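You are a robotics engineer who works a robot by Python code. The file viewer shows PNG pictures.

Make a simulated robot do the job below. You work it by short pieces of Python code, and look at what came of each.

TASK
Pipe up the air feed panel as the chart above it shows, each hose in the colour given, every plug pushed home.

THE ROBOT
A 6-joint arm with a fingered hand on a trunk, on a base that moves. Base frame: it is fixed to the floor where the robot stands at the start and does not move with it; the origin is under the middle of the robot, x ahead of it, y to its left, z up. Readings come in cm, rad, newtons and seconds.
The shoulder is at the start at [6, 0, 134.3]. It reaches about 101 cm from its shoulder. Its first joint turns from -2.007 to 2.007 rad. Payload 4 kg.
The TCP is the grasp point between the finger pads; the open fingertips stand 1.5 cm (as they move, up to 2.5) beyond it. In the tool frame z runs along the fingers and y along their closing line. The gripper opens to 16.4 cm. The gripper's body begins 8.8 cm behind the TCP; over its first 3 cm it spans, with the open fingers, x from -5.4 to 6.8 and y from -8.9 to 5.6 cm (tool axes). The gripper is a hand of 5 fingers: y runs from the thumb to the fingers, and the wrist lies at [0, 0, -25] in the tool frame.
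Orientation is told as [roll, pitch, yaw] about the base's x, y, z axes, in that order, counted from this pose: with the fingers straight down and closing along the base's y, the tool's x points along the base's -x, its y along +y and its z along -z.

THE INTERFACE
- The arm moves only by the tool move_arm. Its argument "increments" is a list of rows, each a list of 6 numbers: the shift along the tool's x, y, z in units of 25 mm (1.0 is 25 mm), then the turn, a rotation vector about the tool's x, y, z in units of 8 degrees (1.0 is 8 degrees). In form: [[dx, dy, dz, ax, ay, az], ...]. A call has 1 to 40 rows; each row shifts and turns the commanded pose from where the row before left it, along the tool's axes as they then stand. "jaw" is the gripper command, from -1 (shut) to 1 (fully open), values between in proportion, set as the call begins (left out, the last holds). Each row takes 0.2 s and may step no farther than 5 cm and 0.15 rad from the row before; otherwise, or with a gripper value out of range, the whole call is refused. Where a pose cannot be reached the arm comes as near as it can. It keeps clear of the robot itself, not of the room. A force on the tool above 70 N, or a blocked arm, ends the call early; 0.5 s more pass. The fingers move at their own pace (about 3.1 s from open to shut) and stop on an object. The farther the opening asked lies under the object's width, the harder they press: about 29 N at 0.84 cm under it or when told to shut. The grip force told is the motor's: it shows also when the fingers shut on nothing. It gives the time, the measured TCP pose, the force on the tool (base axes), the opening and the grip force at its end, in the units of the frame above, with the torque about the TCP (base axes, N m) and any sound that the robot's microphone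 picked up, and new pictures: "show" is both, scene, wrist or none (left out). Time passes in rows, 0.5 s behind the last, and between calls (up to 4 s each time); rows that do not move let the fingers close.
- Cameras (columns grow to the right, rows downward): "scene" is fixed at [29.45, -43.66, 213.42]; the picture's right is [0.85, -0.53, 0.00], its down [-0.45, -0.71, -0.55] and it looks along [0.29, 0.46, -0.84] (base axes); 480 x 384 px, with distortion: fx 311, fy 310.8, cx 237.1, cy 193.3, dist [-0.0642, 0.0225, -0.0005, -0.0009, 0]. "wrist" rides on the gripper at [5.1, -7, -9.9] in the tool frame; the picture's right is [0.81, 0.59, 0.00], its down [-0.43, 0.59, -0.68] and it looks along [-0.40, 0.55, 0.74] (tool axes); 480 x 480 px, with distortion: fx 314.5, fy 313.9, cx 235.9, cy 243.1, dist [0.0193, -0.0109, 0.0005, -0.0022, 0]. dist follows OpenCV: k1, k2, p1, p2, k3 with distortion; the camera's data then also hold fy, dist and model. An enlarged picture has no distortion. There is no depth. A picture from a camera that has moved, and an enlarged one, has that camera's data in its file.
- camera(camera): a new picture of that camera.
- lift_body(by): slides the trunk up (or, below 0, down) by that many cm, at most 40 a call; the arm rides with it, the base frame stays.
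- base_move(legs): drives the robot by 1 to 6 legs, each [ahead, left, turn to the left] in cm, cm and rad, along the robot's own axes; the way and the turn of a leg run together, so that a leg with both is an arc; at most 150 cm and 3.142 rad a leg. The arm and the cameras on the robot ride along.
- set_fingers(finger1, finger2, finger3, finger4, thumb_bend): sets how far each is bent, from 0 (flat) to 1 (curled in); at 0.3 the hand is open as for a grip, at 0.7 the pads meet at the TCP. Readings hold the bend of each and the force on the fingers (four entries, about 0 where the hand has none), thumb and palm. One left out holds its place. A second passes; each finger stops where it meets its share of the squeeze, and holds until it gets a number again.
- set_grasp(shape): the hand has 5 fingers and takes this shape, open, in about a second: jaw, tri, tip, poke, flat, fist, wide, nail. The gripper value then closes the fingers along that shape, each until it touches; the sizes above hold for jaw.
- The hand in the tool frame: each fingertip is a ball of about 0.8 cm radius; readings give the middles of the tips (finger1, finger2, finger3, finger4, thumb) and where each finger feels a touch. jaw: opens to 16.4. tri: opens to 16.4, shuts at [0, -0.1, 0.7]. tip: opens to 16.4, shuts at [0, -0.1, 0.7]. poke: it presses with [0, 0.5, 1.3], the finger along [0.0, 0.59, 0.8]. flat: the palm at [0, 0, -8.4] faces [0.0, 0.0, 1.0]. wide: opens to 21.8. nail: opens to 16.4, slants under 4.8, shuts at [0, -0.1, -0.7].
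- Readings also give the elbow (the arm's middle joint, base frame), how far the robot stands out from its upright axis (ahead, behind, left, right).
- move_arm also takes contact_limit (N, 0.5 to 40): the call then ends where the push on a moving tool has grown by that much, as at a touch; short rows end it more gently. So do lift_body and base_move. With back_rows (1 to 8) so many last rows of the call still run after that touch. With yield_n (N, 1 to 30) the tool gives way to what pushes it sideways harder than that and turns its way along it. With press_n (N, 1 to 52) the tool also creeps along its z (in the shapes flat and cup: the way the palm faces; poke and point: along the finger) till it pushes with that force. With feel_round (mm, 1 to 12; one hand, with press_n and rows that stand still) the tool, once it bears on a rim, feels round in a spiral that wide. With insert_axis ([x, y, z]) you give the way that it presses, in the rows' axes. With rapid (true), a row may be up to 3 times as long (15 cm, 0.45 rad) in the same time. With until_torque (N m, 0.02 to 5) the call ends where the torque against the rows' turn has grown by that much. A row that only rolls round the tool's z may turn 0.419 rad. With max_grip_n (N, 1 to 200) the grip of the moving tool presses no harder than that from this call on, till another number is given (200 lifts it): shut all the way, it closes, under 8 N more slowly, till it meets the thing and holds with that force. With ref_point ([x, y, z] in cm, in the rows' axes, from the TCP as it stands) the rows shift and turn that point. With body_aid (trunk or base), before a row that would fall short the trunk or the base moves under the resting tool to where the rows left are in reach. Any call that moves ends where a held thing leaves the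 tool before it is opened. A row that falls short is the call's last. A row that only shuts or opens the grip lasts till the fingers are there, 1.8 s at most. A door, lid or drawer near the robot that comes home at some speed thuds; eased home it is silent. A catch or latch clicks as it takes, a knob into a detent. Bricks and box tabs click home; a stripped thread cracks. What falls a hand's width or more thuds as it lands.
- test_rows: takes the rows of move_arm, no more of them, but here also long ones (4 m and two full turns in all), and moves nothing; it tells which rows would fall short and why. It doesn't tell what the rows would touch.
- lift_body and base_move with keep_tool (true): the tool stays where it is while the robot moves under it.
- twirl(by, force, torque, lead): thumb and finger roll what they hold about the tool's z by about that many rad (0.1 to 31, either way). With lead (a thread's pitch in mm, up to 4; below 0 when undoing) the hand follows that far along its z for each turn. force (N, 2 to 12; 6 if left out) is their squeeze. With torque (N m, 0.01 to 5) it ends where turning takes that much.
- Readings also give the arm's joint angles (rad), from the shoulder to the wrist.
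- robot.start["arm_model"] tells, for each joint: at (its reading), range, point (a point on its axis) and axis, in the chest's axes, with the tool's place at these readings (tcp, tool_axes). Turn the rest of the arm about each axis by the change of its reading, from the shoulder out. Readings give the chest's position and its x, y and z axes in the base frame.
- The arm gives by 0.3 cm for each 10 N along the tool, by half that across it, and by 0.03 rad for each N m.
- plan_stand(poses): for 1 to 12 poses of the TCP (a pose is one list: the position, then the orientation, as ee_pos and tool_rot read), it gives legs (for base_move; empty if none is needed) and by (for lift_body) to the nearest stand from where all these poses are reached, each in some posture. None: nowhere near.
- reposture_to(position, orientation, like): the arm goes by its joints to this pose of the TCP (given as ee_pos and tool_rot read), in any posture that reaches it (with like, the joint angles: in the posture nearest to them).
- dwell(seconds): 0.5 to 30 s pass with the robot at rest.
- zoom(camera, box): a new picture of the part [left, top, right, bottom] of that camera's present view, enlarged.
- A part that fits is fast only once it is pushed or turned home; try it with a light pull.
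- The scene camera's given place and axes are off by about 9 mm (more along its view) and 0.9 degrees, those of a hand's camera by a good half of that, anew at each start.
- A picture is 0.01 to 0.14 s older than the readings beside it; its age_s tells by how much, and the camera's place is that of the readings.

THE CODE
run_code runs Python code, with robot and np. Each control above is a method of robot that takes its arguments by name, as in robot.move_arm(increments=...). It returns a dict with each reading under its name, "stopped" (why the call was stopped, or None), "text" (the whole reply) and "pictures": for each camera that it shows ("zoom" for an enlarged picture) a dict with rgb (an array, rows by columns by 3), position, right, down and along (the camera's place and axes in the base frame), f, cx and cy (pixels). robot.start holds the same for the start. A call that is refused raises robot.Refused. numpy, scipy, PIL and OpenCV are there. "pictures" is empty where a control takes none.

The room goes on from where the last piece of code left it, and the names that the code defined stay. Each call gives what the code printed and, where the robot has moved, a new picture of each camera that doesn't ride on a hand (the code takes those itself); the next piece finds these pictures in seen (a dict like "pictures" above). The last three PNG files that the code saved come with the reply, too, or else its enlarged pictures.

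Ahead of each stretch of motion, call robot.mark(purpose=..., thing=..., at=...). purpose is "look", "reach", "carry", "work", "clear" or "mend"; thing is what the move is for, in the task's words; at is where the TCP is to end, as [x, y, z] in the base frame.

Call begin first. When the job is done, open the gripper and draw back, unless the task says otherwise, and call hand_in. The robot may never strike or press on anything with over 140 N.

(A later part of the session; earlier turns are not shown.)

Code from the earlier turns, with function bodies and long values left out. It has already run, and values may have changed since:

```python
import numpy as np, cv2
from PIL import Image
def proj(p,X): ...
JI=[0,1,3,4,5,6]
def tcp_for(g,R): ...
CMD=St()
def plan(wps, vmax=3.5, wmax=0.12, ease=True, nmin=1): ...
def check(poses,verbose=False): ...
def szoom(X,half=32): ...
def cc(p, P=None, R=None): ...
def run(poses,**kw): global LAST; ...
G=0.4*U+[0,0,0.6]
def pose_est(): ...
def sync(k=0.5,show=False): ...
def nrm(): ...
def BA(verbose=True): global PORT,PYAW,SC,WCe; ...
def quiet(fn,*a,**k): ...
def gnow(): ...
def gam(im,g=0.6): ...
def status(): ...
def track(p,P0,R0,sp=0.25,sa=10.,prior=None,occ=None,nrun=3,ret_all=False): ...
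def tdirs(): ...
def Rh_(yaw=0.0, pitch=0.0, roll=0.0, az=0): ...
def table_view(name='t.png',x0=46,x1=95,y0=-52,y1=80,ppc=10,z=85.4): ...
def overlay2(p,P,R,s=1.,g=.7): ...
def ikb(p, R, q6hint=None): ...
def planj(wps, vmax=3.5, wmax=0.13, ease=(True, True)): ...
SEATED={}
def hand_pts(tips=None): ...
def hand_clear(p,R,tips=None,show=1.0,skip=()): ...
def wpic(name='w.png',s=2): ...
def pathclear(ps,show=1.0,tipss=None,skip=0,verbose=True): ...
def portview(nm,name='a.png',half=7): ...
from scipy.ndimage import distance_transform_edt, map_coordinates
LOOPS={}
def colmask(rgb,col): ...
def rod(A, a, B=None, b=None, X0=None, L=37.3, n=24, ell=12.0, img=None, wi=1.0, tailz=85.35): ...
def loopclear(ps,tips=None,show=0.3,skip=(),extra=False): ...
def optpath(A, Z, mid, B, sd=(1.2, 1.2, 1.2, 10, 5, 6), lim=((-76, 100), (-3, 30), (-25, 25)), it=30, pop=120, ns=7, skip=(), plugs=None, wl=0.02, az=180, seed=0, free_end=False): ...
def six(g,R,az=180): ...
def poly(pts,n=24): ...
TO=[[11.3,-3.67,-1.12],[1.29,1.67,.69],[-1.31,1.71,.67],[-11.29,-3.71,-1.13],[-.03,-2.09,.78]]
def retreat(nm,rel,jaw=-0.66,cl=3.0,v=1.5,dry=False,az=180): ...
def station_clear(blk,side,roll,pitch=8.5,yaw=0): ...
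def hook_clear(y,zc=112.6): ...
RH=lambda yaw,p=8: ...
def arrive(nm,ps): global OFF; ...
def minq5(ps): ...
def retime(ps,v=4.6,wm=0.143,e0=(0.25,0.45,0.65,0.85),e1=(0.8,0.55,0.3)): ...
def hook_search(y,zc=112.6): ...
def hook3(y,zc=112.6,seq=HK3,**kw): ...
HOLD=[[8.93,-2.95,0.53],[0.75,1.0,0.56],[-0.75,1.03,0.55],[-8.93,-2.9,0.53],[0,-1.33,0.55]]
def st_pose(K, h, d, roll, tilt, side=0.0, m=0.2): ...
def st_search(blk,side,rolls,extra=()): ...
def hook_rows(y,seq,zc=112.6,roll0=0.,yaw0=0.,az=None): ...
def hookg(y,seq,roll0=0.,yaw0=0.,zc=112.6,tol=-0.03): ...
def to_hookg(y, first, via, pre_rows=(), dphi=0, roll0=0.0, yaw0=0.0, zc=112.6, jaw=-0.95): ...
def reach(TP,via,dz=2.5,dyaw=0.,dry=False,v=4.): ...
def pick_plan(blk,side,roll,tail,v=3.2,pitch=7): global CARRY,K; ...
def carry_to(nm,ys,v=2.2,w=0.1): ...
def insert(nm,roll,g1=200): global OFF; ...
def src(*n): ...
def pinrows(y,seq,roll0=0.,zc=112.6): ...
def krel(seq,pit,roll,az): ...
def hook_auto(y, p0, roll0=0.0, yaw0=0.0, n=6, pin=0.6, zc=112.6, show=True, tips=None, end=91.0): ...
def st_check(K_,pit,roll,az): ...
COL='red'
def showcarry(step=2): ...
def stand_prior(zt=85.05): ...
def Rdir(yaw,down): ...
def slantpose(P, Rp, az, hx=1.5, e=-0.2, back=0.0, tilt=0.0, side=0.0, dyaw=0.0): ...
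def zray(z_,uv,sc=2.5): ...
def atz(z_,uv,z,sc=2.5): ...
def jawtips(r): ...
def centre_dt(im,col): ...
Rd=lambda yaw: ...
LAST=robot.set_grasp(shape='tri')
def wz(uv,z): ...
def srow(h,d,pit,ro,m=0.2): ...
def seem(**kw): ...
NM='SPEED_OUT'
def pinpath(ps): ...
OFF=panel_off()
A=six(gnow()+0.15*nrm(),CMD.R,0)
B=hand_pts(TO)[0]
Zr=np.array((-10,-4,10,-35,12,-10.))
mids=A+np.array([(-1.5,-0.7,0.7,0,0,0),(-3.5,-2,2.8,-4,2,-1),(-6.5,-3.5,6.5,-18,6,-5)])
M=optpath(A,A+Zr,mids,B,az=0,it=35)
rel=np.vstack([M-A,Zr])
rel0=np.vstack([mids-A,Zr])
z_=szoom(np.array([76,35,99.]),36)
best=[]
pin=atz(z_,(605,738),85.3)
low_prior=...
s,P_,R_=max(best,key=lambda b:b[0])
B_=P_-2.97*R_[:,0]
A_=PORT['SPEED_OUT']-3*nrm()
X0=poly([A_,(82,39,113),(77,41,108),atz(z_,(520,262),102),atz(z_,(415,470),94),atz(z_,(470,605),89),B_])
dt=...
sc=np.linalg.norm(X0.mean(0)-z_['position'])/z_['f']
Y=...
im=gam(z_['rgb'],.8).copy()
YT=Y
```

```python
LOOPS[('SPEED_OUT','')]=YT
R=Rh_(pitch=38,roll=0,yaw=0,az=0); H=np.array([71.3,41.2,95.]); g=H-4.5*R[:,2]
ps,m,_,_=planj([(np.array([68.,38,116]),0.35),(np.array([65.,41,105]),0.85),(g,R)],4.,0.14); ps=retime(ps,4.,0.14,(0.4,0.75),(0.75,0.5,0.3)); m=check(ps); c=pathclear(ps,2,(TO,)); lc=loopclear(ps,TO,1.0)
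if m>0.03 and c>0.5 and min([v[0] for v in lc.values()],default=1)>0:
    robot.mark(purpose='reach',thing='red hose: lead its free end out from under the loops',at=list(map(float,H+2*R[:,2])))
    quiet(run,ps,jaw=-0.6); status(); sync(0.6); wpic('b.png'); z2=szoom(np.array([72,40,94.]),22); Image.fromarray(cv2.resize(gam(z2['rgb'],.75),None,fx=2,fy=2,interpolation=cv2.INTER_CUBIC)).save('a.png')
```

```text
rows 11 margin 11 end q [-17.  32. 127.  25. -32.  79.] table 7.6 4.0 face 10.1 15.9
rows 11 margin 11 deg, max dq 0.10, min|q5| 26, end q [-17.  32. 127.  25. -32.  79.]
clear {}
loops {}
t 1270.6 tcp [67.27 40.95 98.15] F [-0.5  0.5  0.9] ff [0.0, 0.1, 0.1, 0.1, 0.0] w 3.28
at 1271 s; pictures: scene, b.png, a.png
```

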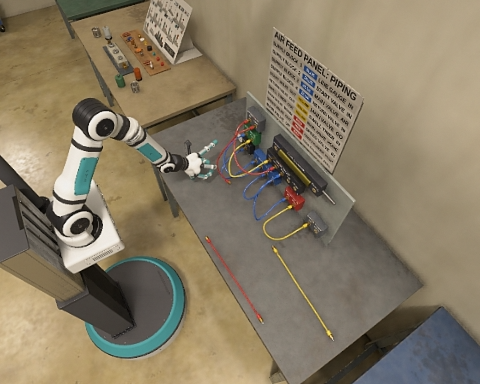

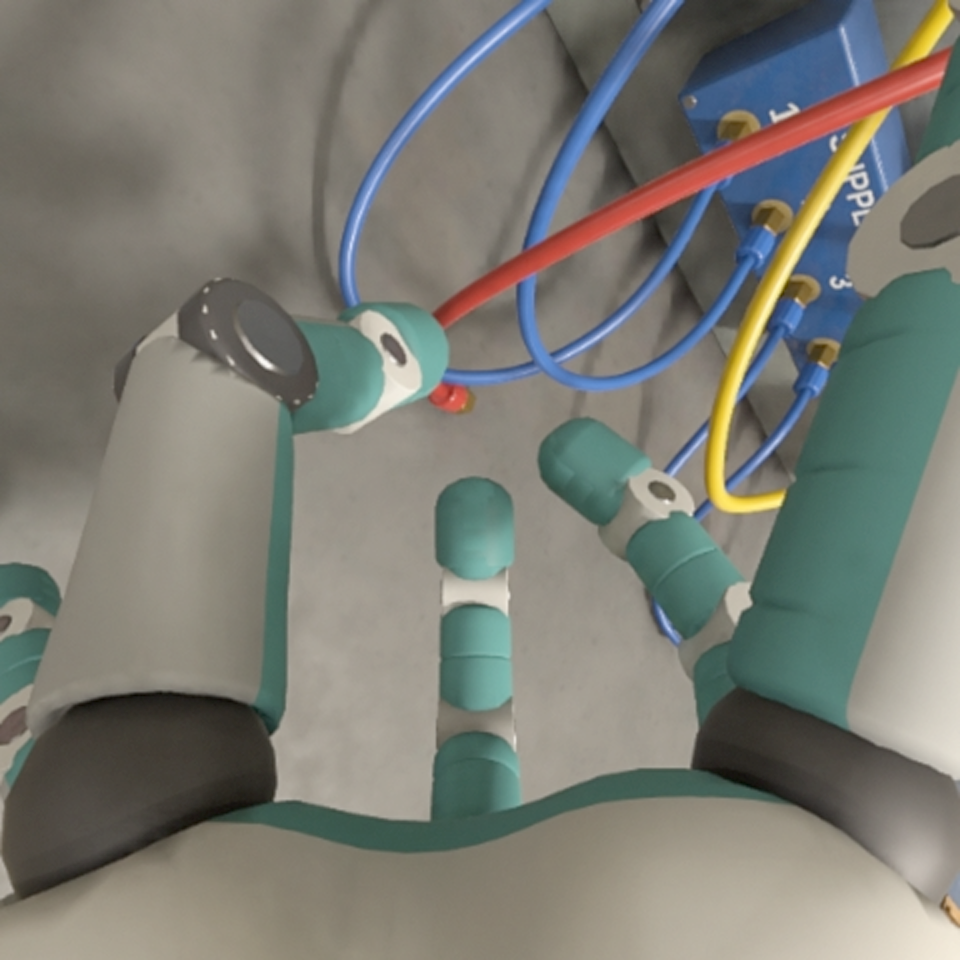

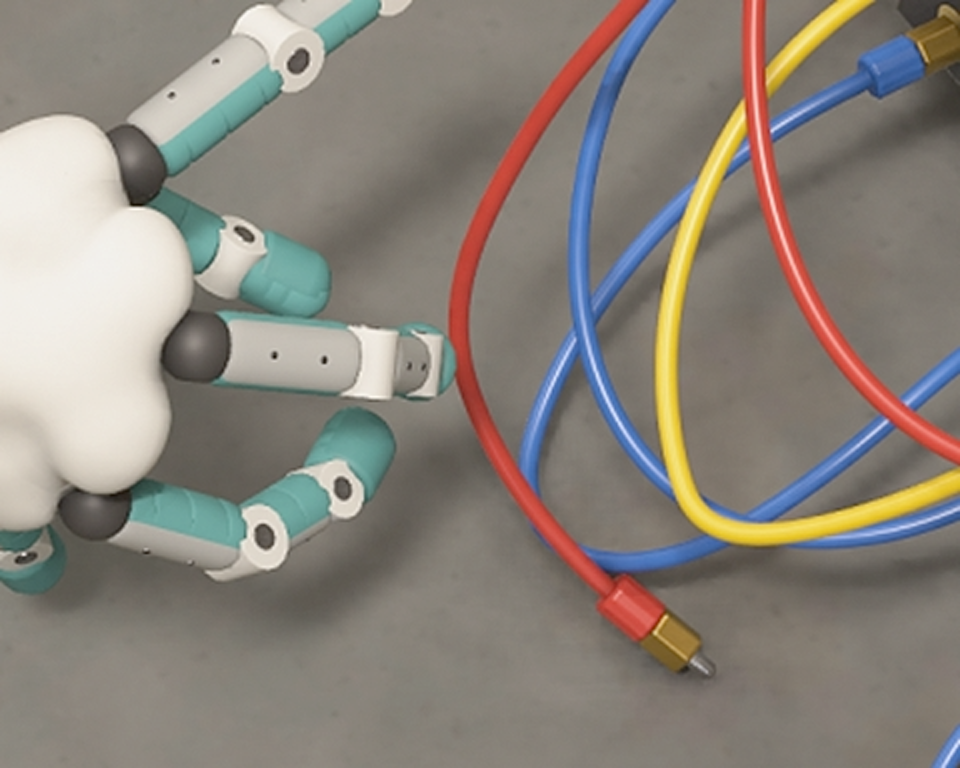

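```python
pw=cc(robot.camera(camera='wrist')['pictures']['wrist']); dw=cv2.GaussianBlur(centre_dt(pw['rgb'],'red').astype(np.float32),(0,0),1); pts=[]
for uv,(z0,z1) in (((472,400),(89,96)),((458,330),(91,98)),((465,265),(93,100)),((492,195),(95,103)),((535,125),(97,106))):
    zs=np.arange(z0,z1,0.05); X=np.array([atz(z2,uv,z,2) for z in zs]); v=map_coordinates(dw,proj(pw,X)[:,::-1].T,order=1,cval=99); i=np.argmin(v); print(uv,X[i].round(1),'%.1f'%v[i],(CMD.R.T@(X[i]-CMD.p)).round(1)); pts.append(X[i])
```

```text
(472, 400) [71.8 41.1 92.5] 7.0 [-1.5  0.   6.9]
(458, 330) [71.9 42.  94.6] -5.2 [ 0.2 -0.9  5.7]
(465, 265) [72.4 42.3 96.8] -4.8 [ 2.2 -1.2  4.8]
(492, 195) [73.4 42.3 99.1] -6.4 [ 4.7 -1.2  4.1]
(535, 125) [ 74.7  42.1 101.5] -6.2 [ 7.3 -1.   3.7]
at 1271 s; pictures: none, as the robot has not moved
```

```python
LOOPS[('SPEED_OUT','')]=poly([(87.2,38.2,114.5),(82,39,113),(77.5,41,107)]+[pts[4],pts[3],pts[2],pts[1],(71.8,41.1,92.3),(72.4,39.2,89.5),(73.6,36.9,87.3)])
R=CMD.R.copy(); H=np.array([73.0,42.3,98.3]); p=H-R@np.array([0,-0.1,-1.15]); g=p+R@G
ps=plan([(g-3.3*R[:,2],R),(g,R)],1.8,0.1,True); m=check(ps); lc=loopclear(ps,None,0.8)
quiet(run,ps); status(); wpic('a.png')
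quiet(run,[(CMD.p.copy(),CMD.R.copy())],jaw=-1,max_grip_n=8); status(); tdirs(); wpic('b.png')
```

```text
rows 7 margin 21 deg, max dq 0.04, min|q5| 26, end q [-16.  38. 114.  28. -26.  74.]
loops {'f3-START_IN': (0.36, 'row 6', 'f30', '17cm'), 'f2-START_OUT': (0.48, 'row 6', 'f21', '12cm')}
t 1272.4 tcp [73.91 42.21 97.59] F [-0.5  0.3  0.3] ff [0.0, 0.0, 0.0, 0.0, 0.0] w 3.28  
t 1274.1 tcp [73.91 42.21 97.59] F [0.1 0.  0.1] ff [0.0, 0.0, 0.0, 0.0, 0.0] w 0.01  
    f2 [0.73 0.41 1.06]>None | f3 [-0.56  0.43  0.89]>None | th [-0.07 -0.6   0.71]>None
at 1274 s; pictures: scene, a.png, b.png
```

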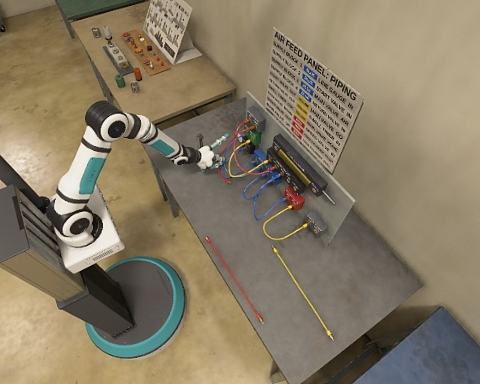

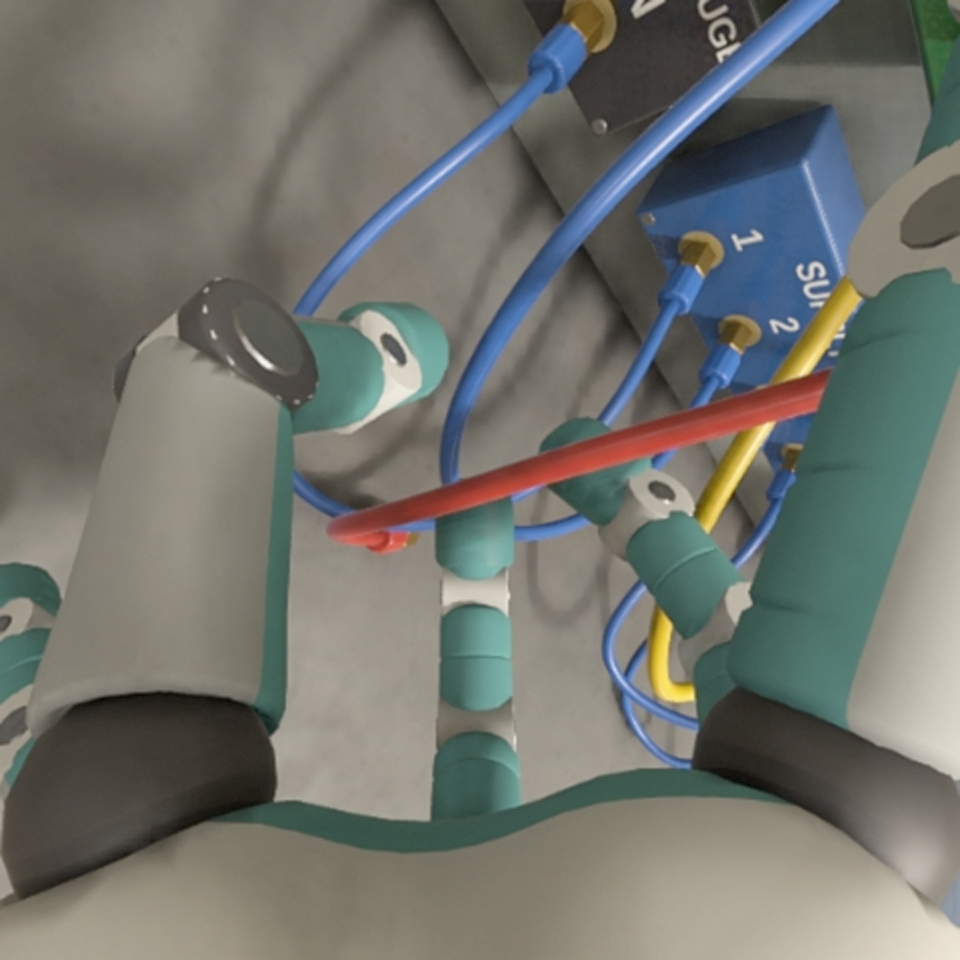

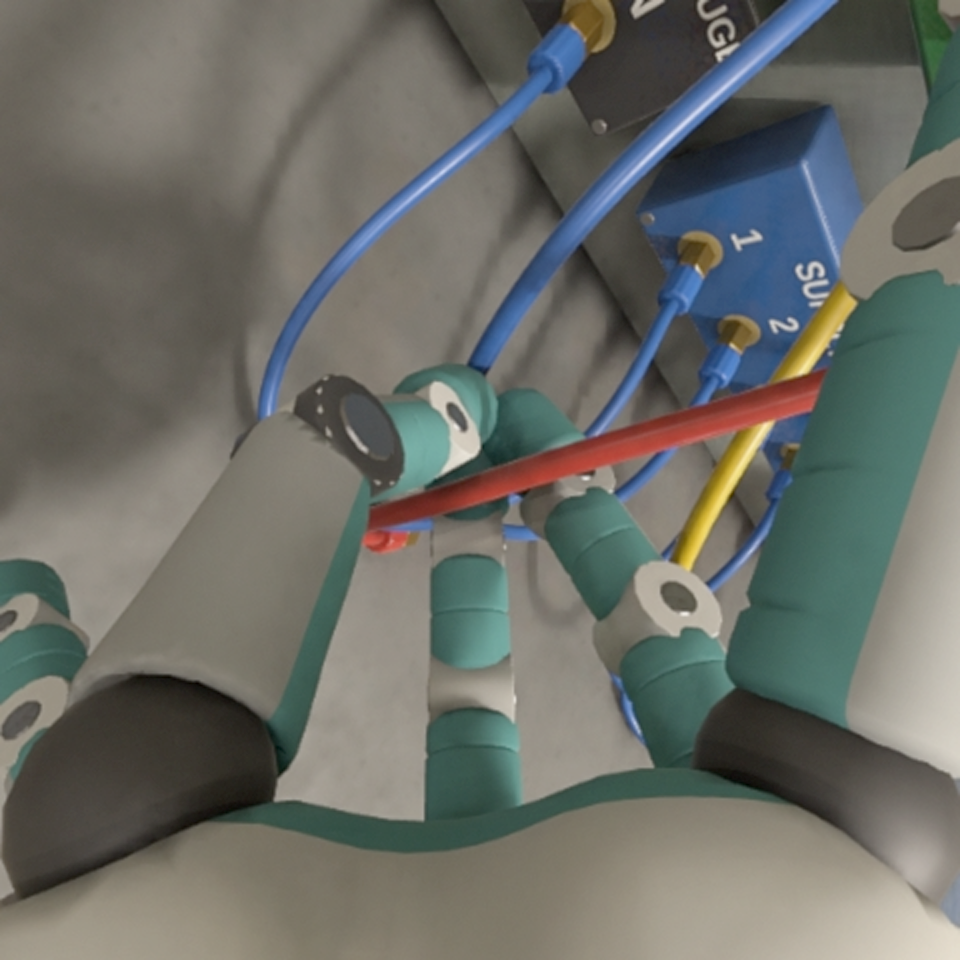

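```python
LOOPS.pop(('SPEED_OUT',''))
Rend=Rh_(pitch=86,yaw=30,az=0)
ps,m,_,_=planj([(np.array([67.,41,97.]),0.15),(np.array([61.,37.5,95.5]),0.5),(np.array([62.3,33.8,91]),0.9),(np.array([64.6,32.2,89.]),Rend)],1.5,0.09); m=check(ps); c=pathclear(ps,2,(None,)); lc=loopclear(ps,None,0.8)
print([round(float(np.linalg.norm(p-R[:,2]*0.8-np.array([87.2,38.2,114.5]))),1) for p,R in ps])
if m>0.03 and min([v[0] for v in lc.values()],default=1)>-0.3:
    robot.mark(purpose='carry',thing='red hose: lead its free end out from under the loops',at=[64.6,32.2,89.])
    quiet(run,ps,contact_limit=3); status(); tdirs(); wpic('b.png'); z2=szoom(np.array([66,33,92.]),24); Image.fromarray(cv2.resize(gam(z2['rgb'],.75),None,fx=2,fy=2,interpolation=cv2.INTER_CUBIC)).save('a.png')
```

```text
rows 19 margin 18 end q [ -2.  43. 100.   3.  33.  59.] table 3.5 2.9 face 9.8 16.9
rows 19 margin 18 deg, max dq 0.11, min|q5| 2, end q [ -2.  43. 100.   3.  33.  59.]
clear {}
loops {'f2-START_IN': (0.15, 'row 0', 'f20', '14cm'), 'f3-START_IN': (0.53, 'row 0', 'f30', '15cm')}
[22.2, 22.9, 23.9, 24.9, 25.8, 26.8, 27.9, 29.2, 30.5, 31.6, 32.1, 32.4, 32.7, 33.1, 33.5, 33.8, 33.8, 33.7, 33.6]
t 1277.6 tcp [67.47 41.08 97.5 ] F [ 0.6 -0.6  0.7] ff [0.0, 0.0, 0.0, 0.0, 0.0] w 0.01 stopped in row 7: the force on the tool changed by as much as was asked; the commanded pose now lies on the row's line, as far along as the tool got 
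    f2 [0.54 0.29 0.92]>None | f3 [-0.67  0.37  1.  ]>None | th [-0.07 -0.6   0.71]>None
at 1278 s; pictures: scene, b.png, a.png
```

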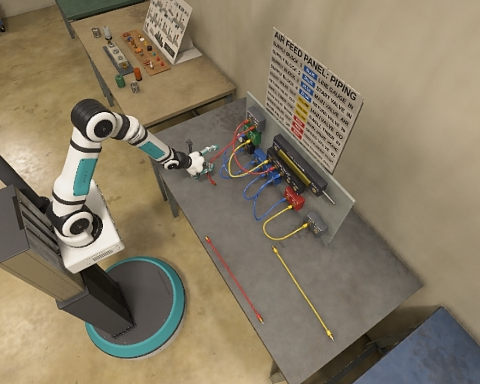

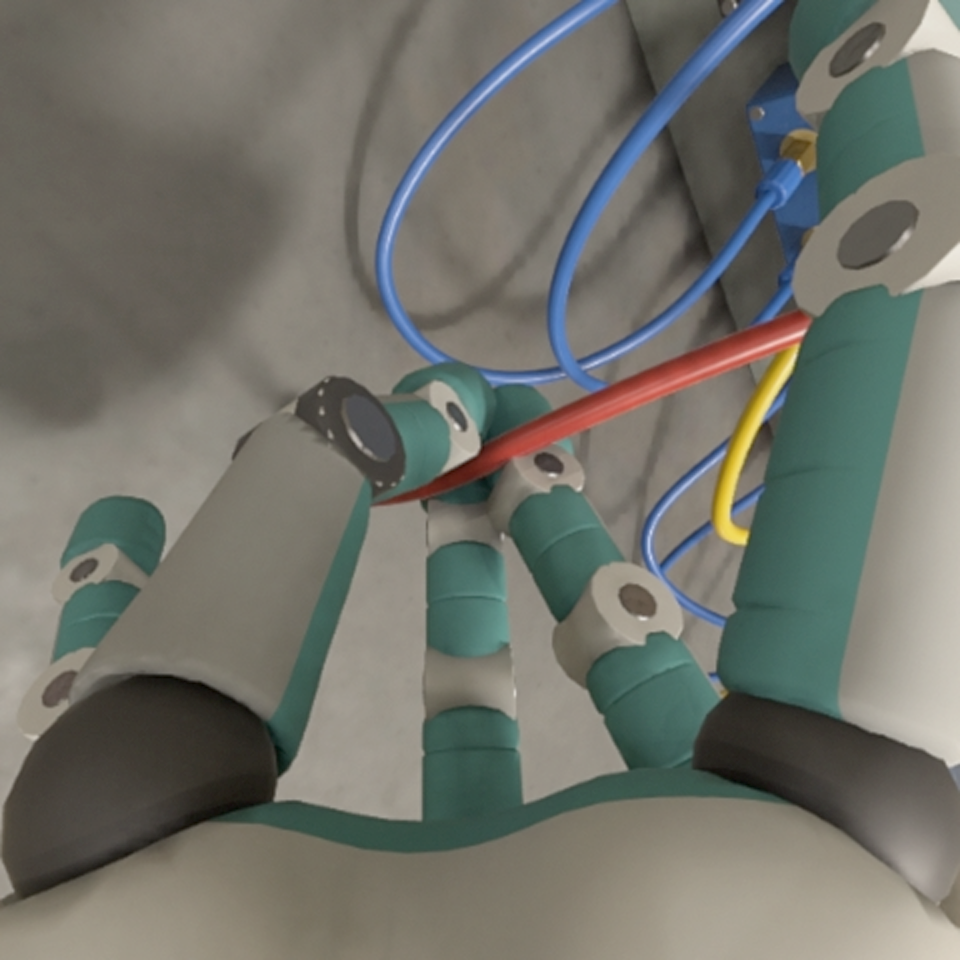

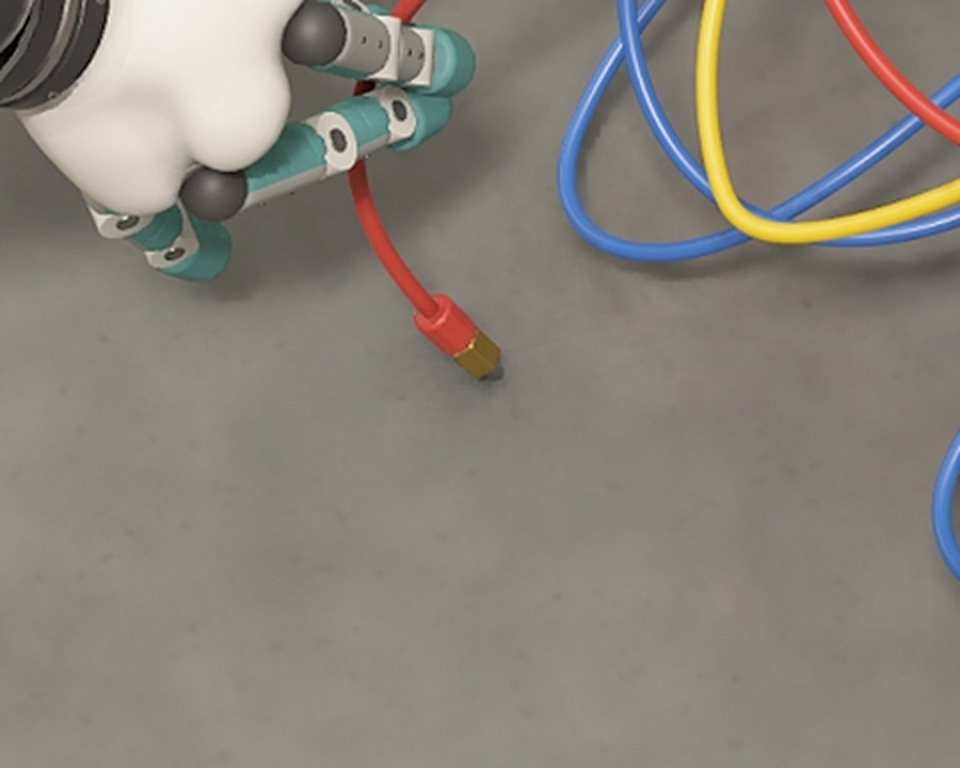

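```python
print(LAST['text']); z3=szoom(np.array([77,40,104.]),30); Image.fromarray(cv2.resize(gam(z3['rgb'],.75),None,fx=2,fy=2,interpolation=cv2.INTER_CUBIC)).save('a.png'); portview('SPEED_OUT','b.png',half=8); print([(x-CMD.p).round(2) for x in pose_est()])
```

```text
clock: 1277.6
ee_pos: [67.5, 41.0, 97.51]
tool_rot: [0.075, 0.801, -2.995]
wrist_force: [0.6, -0.6, 0.7]
torque: [0.03, 0.01, -0.01]
grip_width: 0.01
gripper_force: 8.2
shape: tri
bend: [0.27, 0.67, 0.67, 0.28, 0.7]
finger forces: [0.0, 0.0, 0.0, 0.0, 0.0, 0.0]
fingertips: [[8.94, -2.89, 0.49], [0.54, 0.29, 0.92], [-0.67, 0.37, 1.0], [-8.89, -2.92, 0.47], [-0.07, -0.6, 0.71]]
joint angles: [-0.265, 0.538, 0.0, 2.171, 0.433, -0.393, 1.253]
elbow: [29.36, 34.43, 150.37]
joints allow a turn about the tool's z of: [1.745, -4.189]
trunk travel left (down, up): [-74.6, 24.4]
robot x, y, heading: [2.67, 29.55, 0.004]
stands out: [72.1, 34.2, 30.8, 30.8]
chest position: [3.0, 29.15, 121.79]
chest axes: [[1.0, 0.002, -0.0014], [-0.002, 1.0, -0.0013], [0.0014, 0.0013, 1.0]]
stopped in row 7: the force on the tool changed by as much as was asked; the commanded pose now lies on the row's line, as far along as the tool got
[array([ 0.03, -0.08,  0.01]), array([-0.32, -0.21, -0.07]), array([-0.05, -0.39,  0.25])]
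at 1278 s; pictures: a.png, b.png
```

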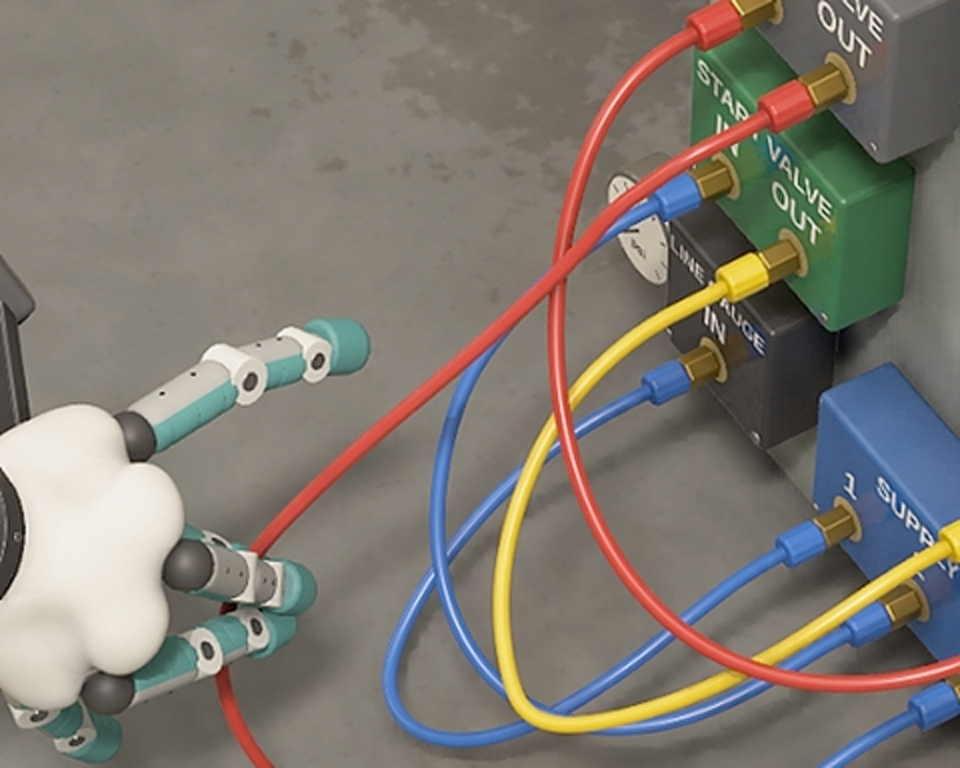

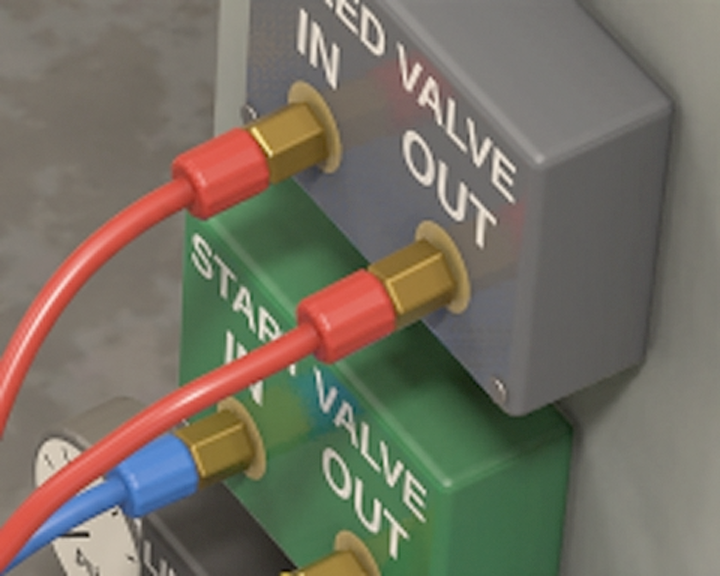

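```python
A_=np.array([87.2,38.2,114.5]); print(np.linalg.norm(CMD.p-0.8*CMD.R[:,2]-A_))
R1=Rh_(pitch=48,yaw=10,az=0); ps=plan([((65.8,38.3,99.6),Rh_(pitch=47,yaw=6,az=0)),((64.6,35.5,101.3),R1)],1.5,0.09,True); m=check(ps); loopclear(ps,None,0.8)
print([round(float(np.linalg.norm(p-R[:,2]*0.8-A_)),1) for p,R in ps])
quiet(run,ps,contact_limit=4); status(); wpic('b.png'); z2=szoom(np.array([64,33,93.]),24); Image.fromarray(cv2.resize(gam(z2['rgb'],.75),None,fx=2,fy=2,interpolation=cv2.INTER_CUBIC)).save('a.png')
```

```text
26.23719866594647
rows 8 margin 16 deg, max dq 0.17, min|q5| 13, end q [ -5.  20. 131. -18. -13. 103.]
loops {}
[26.2, 26.2, 26.2, 26.3, 26.3, 26.5, 26.6, 26.6]
t 1281.2 tcp [ 64.23  35.23 101.76] F [ 2.3 -0.3  0.6] ff [0.0, 0.1, 0.1, 0.0, 0.0] w 0.01
at 1282 s; pictures: scene, b.png, a.png
```

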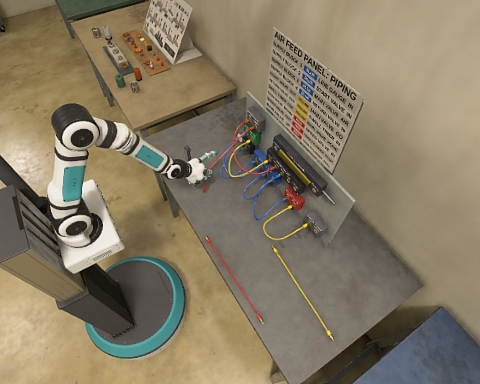

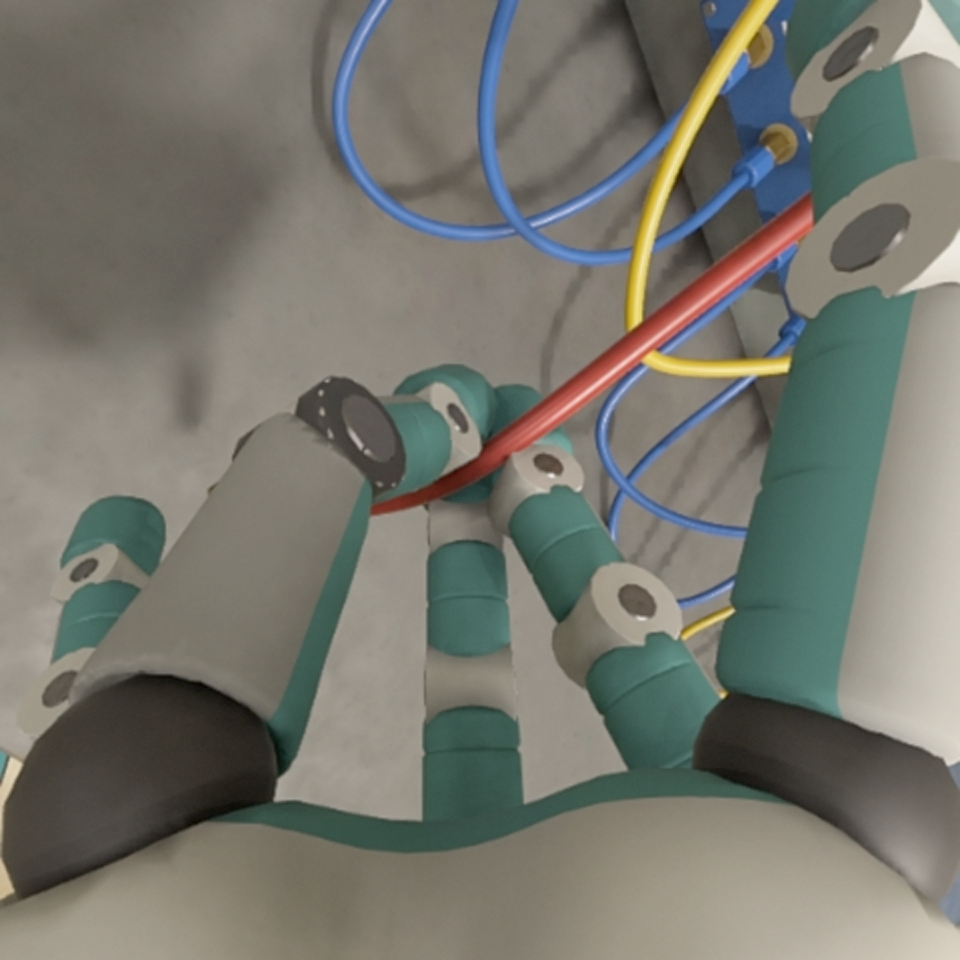

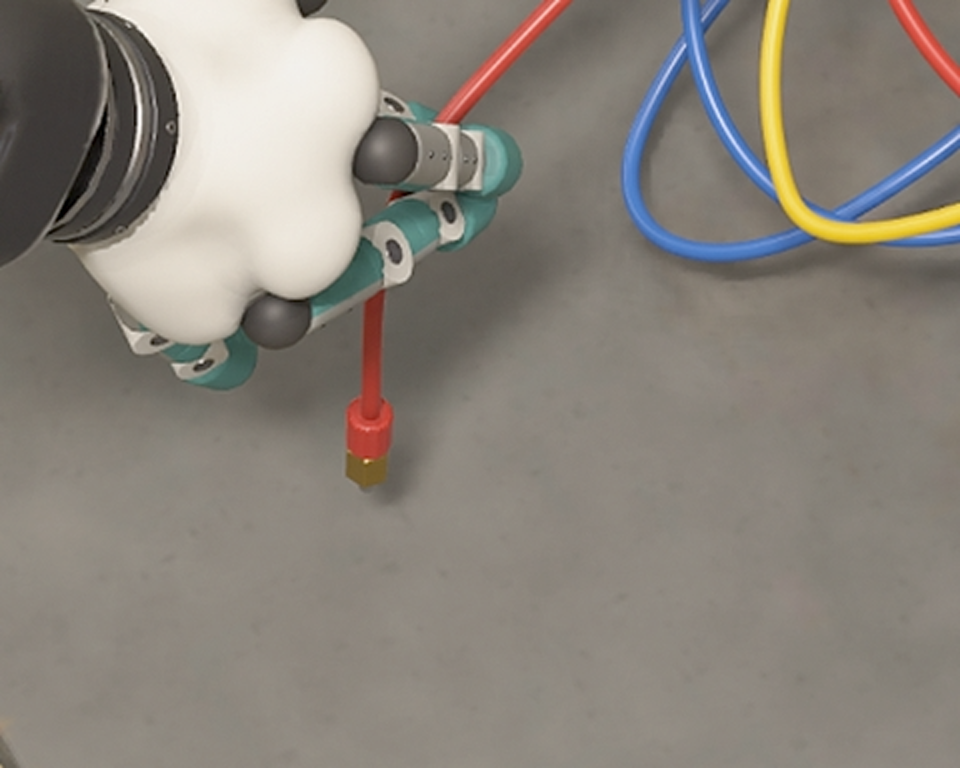

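```python
R1=Rh_(pitch=52,yaw=10,az=0); ps=plan([((65.9,35.0,98.9),R1)],1.2,0.09,False); check(ps); print([round(float(np.linalg.norm(p-R[:,2]*0.8-A_)),1) for p,R in ps])
quiet(run,ps); status(); quiet(run,[ps[-1]],jaw=-0.6,max_grip_n=200); status(); sync(0.5)
wpic('b.png'); z2=szoom(np.array([64,33,93.]),24); Image.fromarray(cv2.resize(gam(z2['rgb'],.75),None,fx=2,fy=2,interpolation=cv2.INTER_CUBIC)).save('a.png')
```

```text
rows 3 margin 18 deg, max dq 0.14, min|q5| 9, end q [ -4.  24. 126. -26.  -9. 110.]
[26.6, 26.6, 26.7]
t 1283.6 tcp [65.56 34.73 99.39] F [ 2.5 -0.4  0.9] ff [0.0, 0.0, 0.0, 0.0, 0.1] w 0.01  
t 1284.6 tcp [65.56 34.73 99.39] F [1.  0.2 0.4] ff [0.0, 0.0, 0.2, 0.0, 0.0] w 3.15
at 1285 s; pictures: scene, b.png, a.png
```

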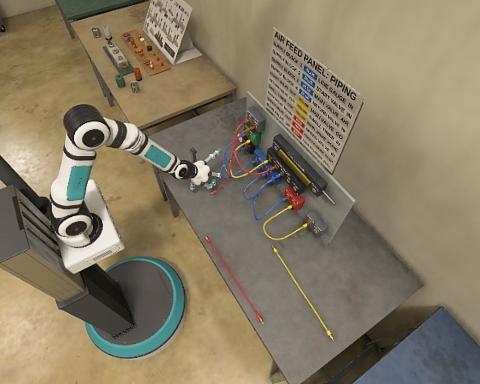

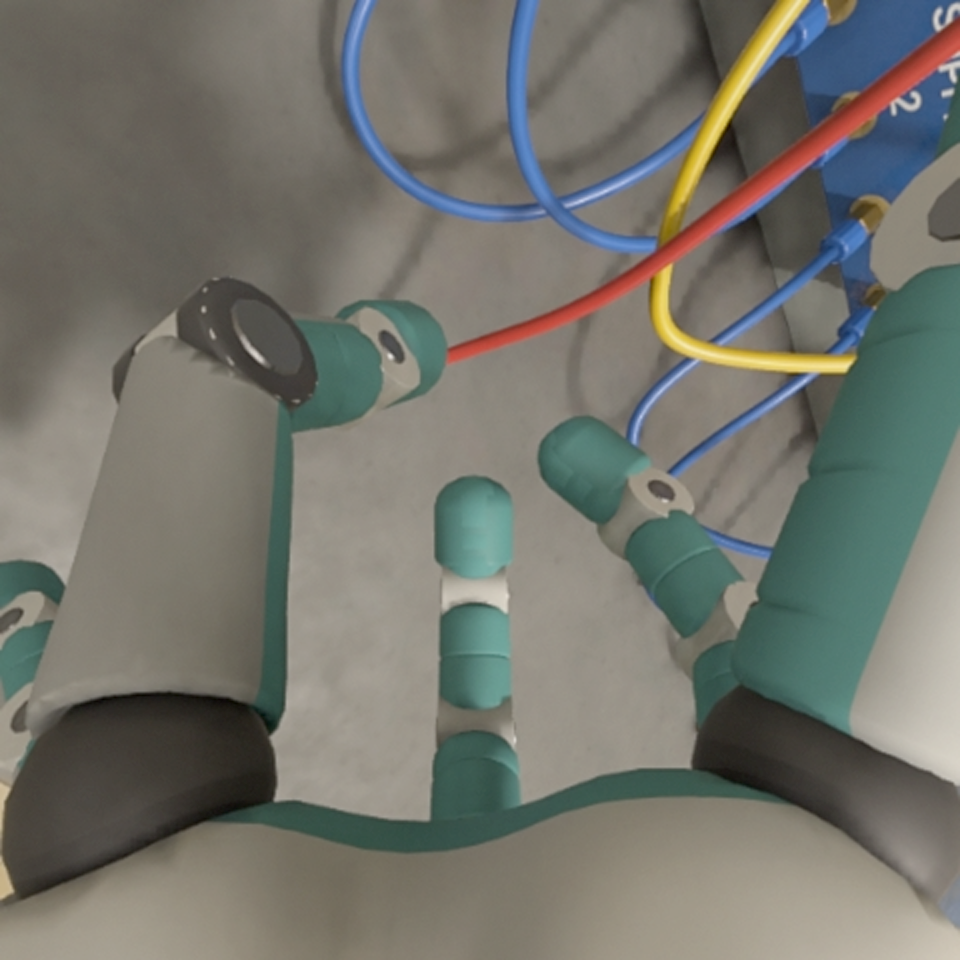

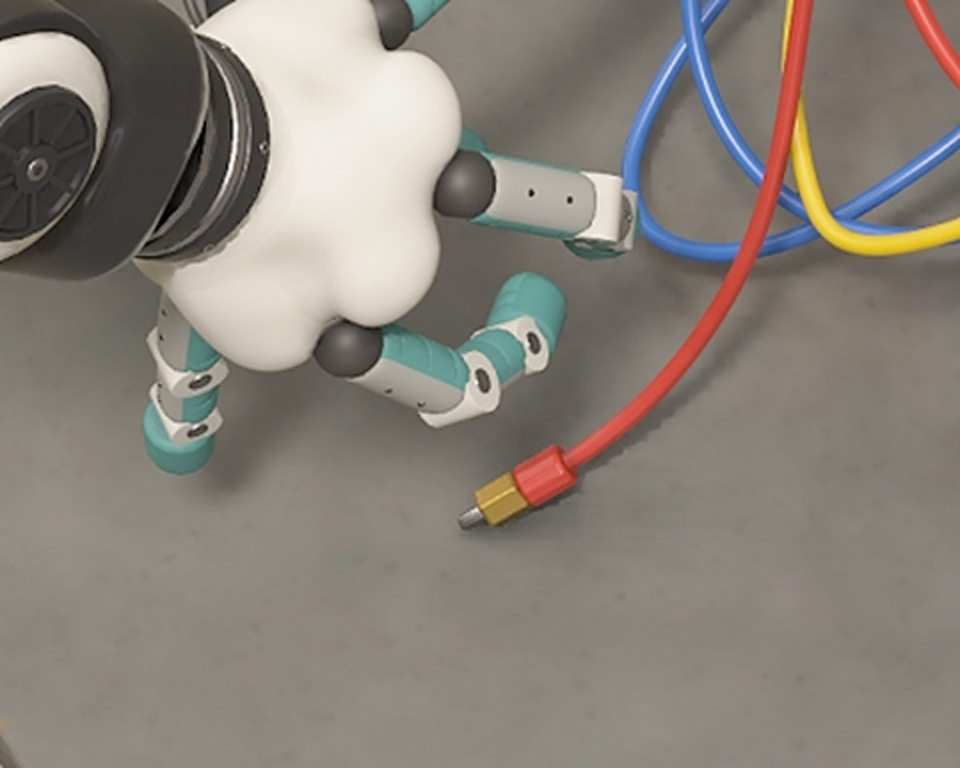

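```python
def fit_lean(z_,upin,usb,sc=2,dns=(15,30,45)):
    best=[]; pin=atz(z_,upin,85.3,sc)
    for dn in dns:
        sb=atz(z_,usb,85.3+3.75*np.sin(np.radians(dn))+0.1,sc); a=pin-sb; R_=Rdir(np.degrees(np.arctan2(a[1],a[0])),dn); P_=pin-0.755*R_[:,0]+[0,0,.1]; zz=szoom(P_-1.5*R_[:,0],7)
        s,P_,R_=track(zz,P_,R_,0.3,8,low_prior); a=R_[:,0]; print(round(s,1),P_.round(2),'yaw %.1f down %.1f'%(np.degrees(np.arctan2(a[1],a[0])),np.degrees(np.arcsin(-a[2])))); best.append((s,P_,R_,zz))
    s,P_,R_,zz=max(best,key=lambda b:b[0]); Image.fromarray(overlay2(zz,P_,R_,1.5)).save('a.png'); return P_,R_
SP=fit_lean(z2,(464,520),(572,462))
for tl in (0,5,10):
    g,R=slantpose(*SP,180,hx=1.7,e=-0.2,tilt=tl); p=tcp_for(g,R); print(tl,g.round(2),np.degrees(ikb(p,R)[0][JI]).round(0),hand_clear(p,R,TO,1.5),hand_clear(p,R,HOLD,1.5),end=' '); loopclear([(p+OFF+[0,0,dz],R) for dz in (0,2,4)],TO,1.0)
```

```text
52.3 [63.83 34.19 85.62] yaw 168.6 down 25.6
52.2 [63.84 34.17 85.65] yaw 167.1 down 27.6
50.6 [63.85 34.17 85.66] yaw 166.7 down 28.3
0 [65.41 33.87 86.08] [ -5.  49.  94.  -0.  37. 106.] {'th-TABLE': 0.05, 'f2-TABLE': 0.14, 'f3-TABLE': 0.16} {'f2-TABLE': 0.27, 'f3-TABLE': 0.28, 'th-TABLE': 0.28, 'f1-TABLE': 0.3, 'f4-TABLE': 0.3} loops {'f1-S1': (-1.04, 'row 0', 'f10', '12cm'), 'f1-S2': (-0.91, 'row 1', 'f10', '13cm'), 'f1-START_OUT': (0.64, 'row 2', 'f12', '17cm'), 'ca-START_IN': (0.93, 'row 0', 'cam', '16cm')}
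5 [65.41 33.88 86.08] [ -4.  52.  89.   2.  44. 104.] {'f2-TABLE': 0.02, 'th-TABLE': 0.05, 'f3-TABLE': 0.27, 'f1-TABLE': 0.95} {'f1-TABLE': -0.48, 'f2-TABLE': 0.2, 'th-TABLE': 0.28, 'f3-TABLE': 0.34, 'f4-TABLE': 1.07} loops {'f1-S1': (-0.84, 'row 1', 'f10', '12cm'), 'f1-S2': (-0.8, 'row 1', 'f11', '14cm'), 'ca-START_IN': (-0.02, 'row 0', 'cam', '16cm'), 'f1-START_OUT': (0.67, 'row 2', 'f12', '17cm')}
10 [65.4  33.88 86.08] [ -4.  55.  84.   3.  51. 103.] {'f2-TABLE': -0.09, 'f1-TABLE': -0.04, 'th-TABLE': 0.05, 'f3-TABLE': 0.38} {'f1-TABLE': -1.26, 'f2-TABLE': 0.14, 'th-TABLE': 0.28, 'f3-TABLE': 0.41} loops {'f1-S1': (-0.99, 'row 1', 'f10', '12cm'), 'ca-START_IN': (-0.84, 'row 0', 'cam', '16cm'), 'f1-S2': (-0.72, 'row 2', 'f10', '13cm'), 'ca-START_OUT': (0.47, 'row 1', 'cam', '13cm'), 'f1-START_OUT': (0.5, 'row 2', 'f12', '17cm'), 'pa-START_OUT': (0.55, 'row 0', 'palm', '19cm')}
at 1285 s; pictures: a.png
```

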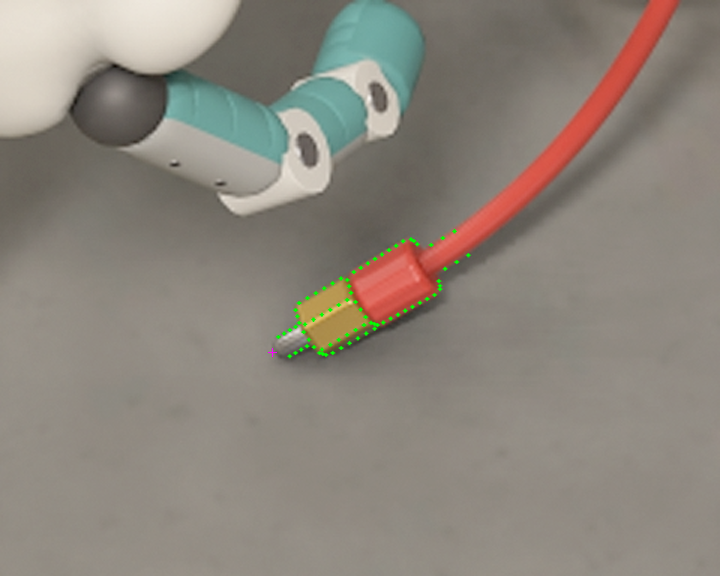

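```python
AZ=180; SG=-1; NM='PUSH'
g,R=slantpose(*SP,180,hx=1.8,e=-0.2,dyaw=-4); h=np.r_[SP[1][:2,0],0]; h/=np.linalg.norm(h); gh=g+4.0*h+[0,0,2.3]
ps,m,_,_=planj([(np.array([62.,35,95.5]),0.45),(gh+0.8*h+[0,0,2.5],0.92),(gh,R)],3.,0.12); ps=retime(ps,3.,0.12,(0.4,0.75),(0.75,0.5,0.3)); m=check(ps); c=pathclear(ps,2,(TO,)); lc=loopclear(ps,TO,1.0)
if m>0.02 and min([v[0] for v in lc.values()],default=1)>-0.1:
    robot.mark(purpose='reach',thing='red hose plug',at=list(map(float,g)))
    quiet(run,ps,jaw=-0.66); status(); sync(0.6); wpic('b.png')
    def wrist_lean(SP):
        pc=robot.camera(camera='wrist')['pictures']['wrist']; uv=np.clip(proj(cc(pc),SP[0]-1.3*SP[1][:,0])[0],45,435).astype(int); z_=cc(robot.zoom(camera='wrist',box=[int(uv[0]-45),int(uv[1]-45),int(uv[0]+45),int(uv[1]+45)])['pictures']['zoom'])
        s,P_,R_=track(z_,*SP,0.3,6,low_prior); a=R_[:,0]; print(round(s,1),P_.round(2),'yaw %.1f down %.1f'%(np.degrees(np.arctan2(a[1],a[0])),np.degrees(np.arcsin(-a[2])))); Image.fromarray(overlay2(z_,P_,R_,1.5)).save('a.png'); return P_,R_
    SP2=wrist_lean(SP); z2=szoom(np.array([70,34,92.]),24); Image.fromarray(cv2.resize(gam(z2['rgb'],.75),None,fx=2,fy=2,interpolation=cv2.INTER_CUBIC)).save('t.png')
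```

```text
rows 9 margin 21 end q [ -6.  43. 103.  -0.  34. 112.] table 5.2 2.4 face 16.7 16.0
rows 10 margin 21 deg, max dq 0.16, min|q5| 3, end q [ -6.  43. 103.  -0.  34. 112.]
clear {}
loops {}
t 1286.3 tcp [62.87 34.71 97.5 ] F [ 0.5 -0.7  0.1] ff [0.1, 0.1, 0.0, 0.0, 0.0] w 2.8  
7.8 [63.7  33.92 85.67] yaw 167.1 down 8.7
at 1286 s; pictures: scene, b.png, a.png, t.png
```

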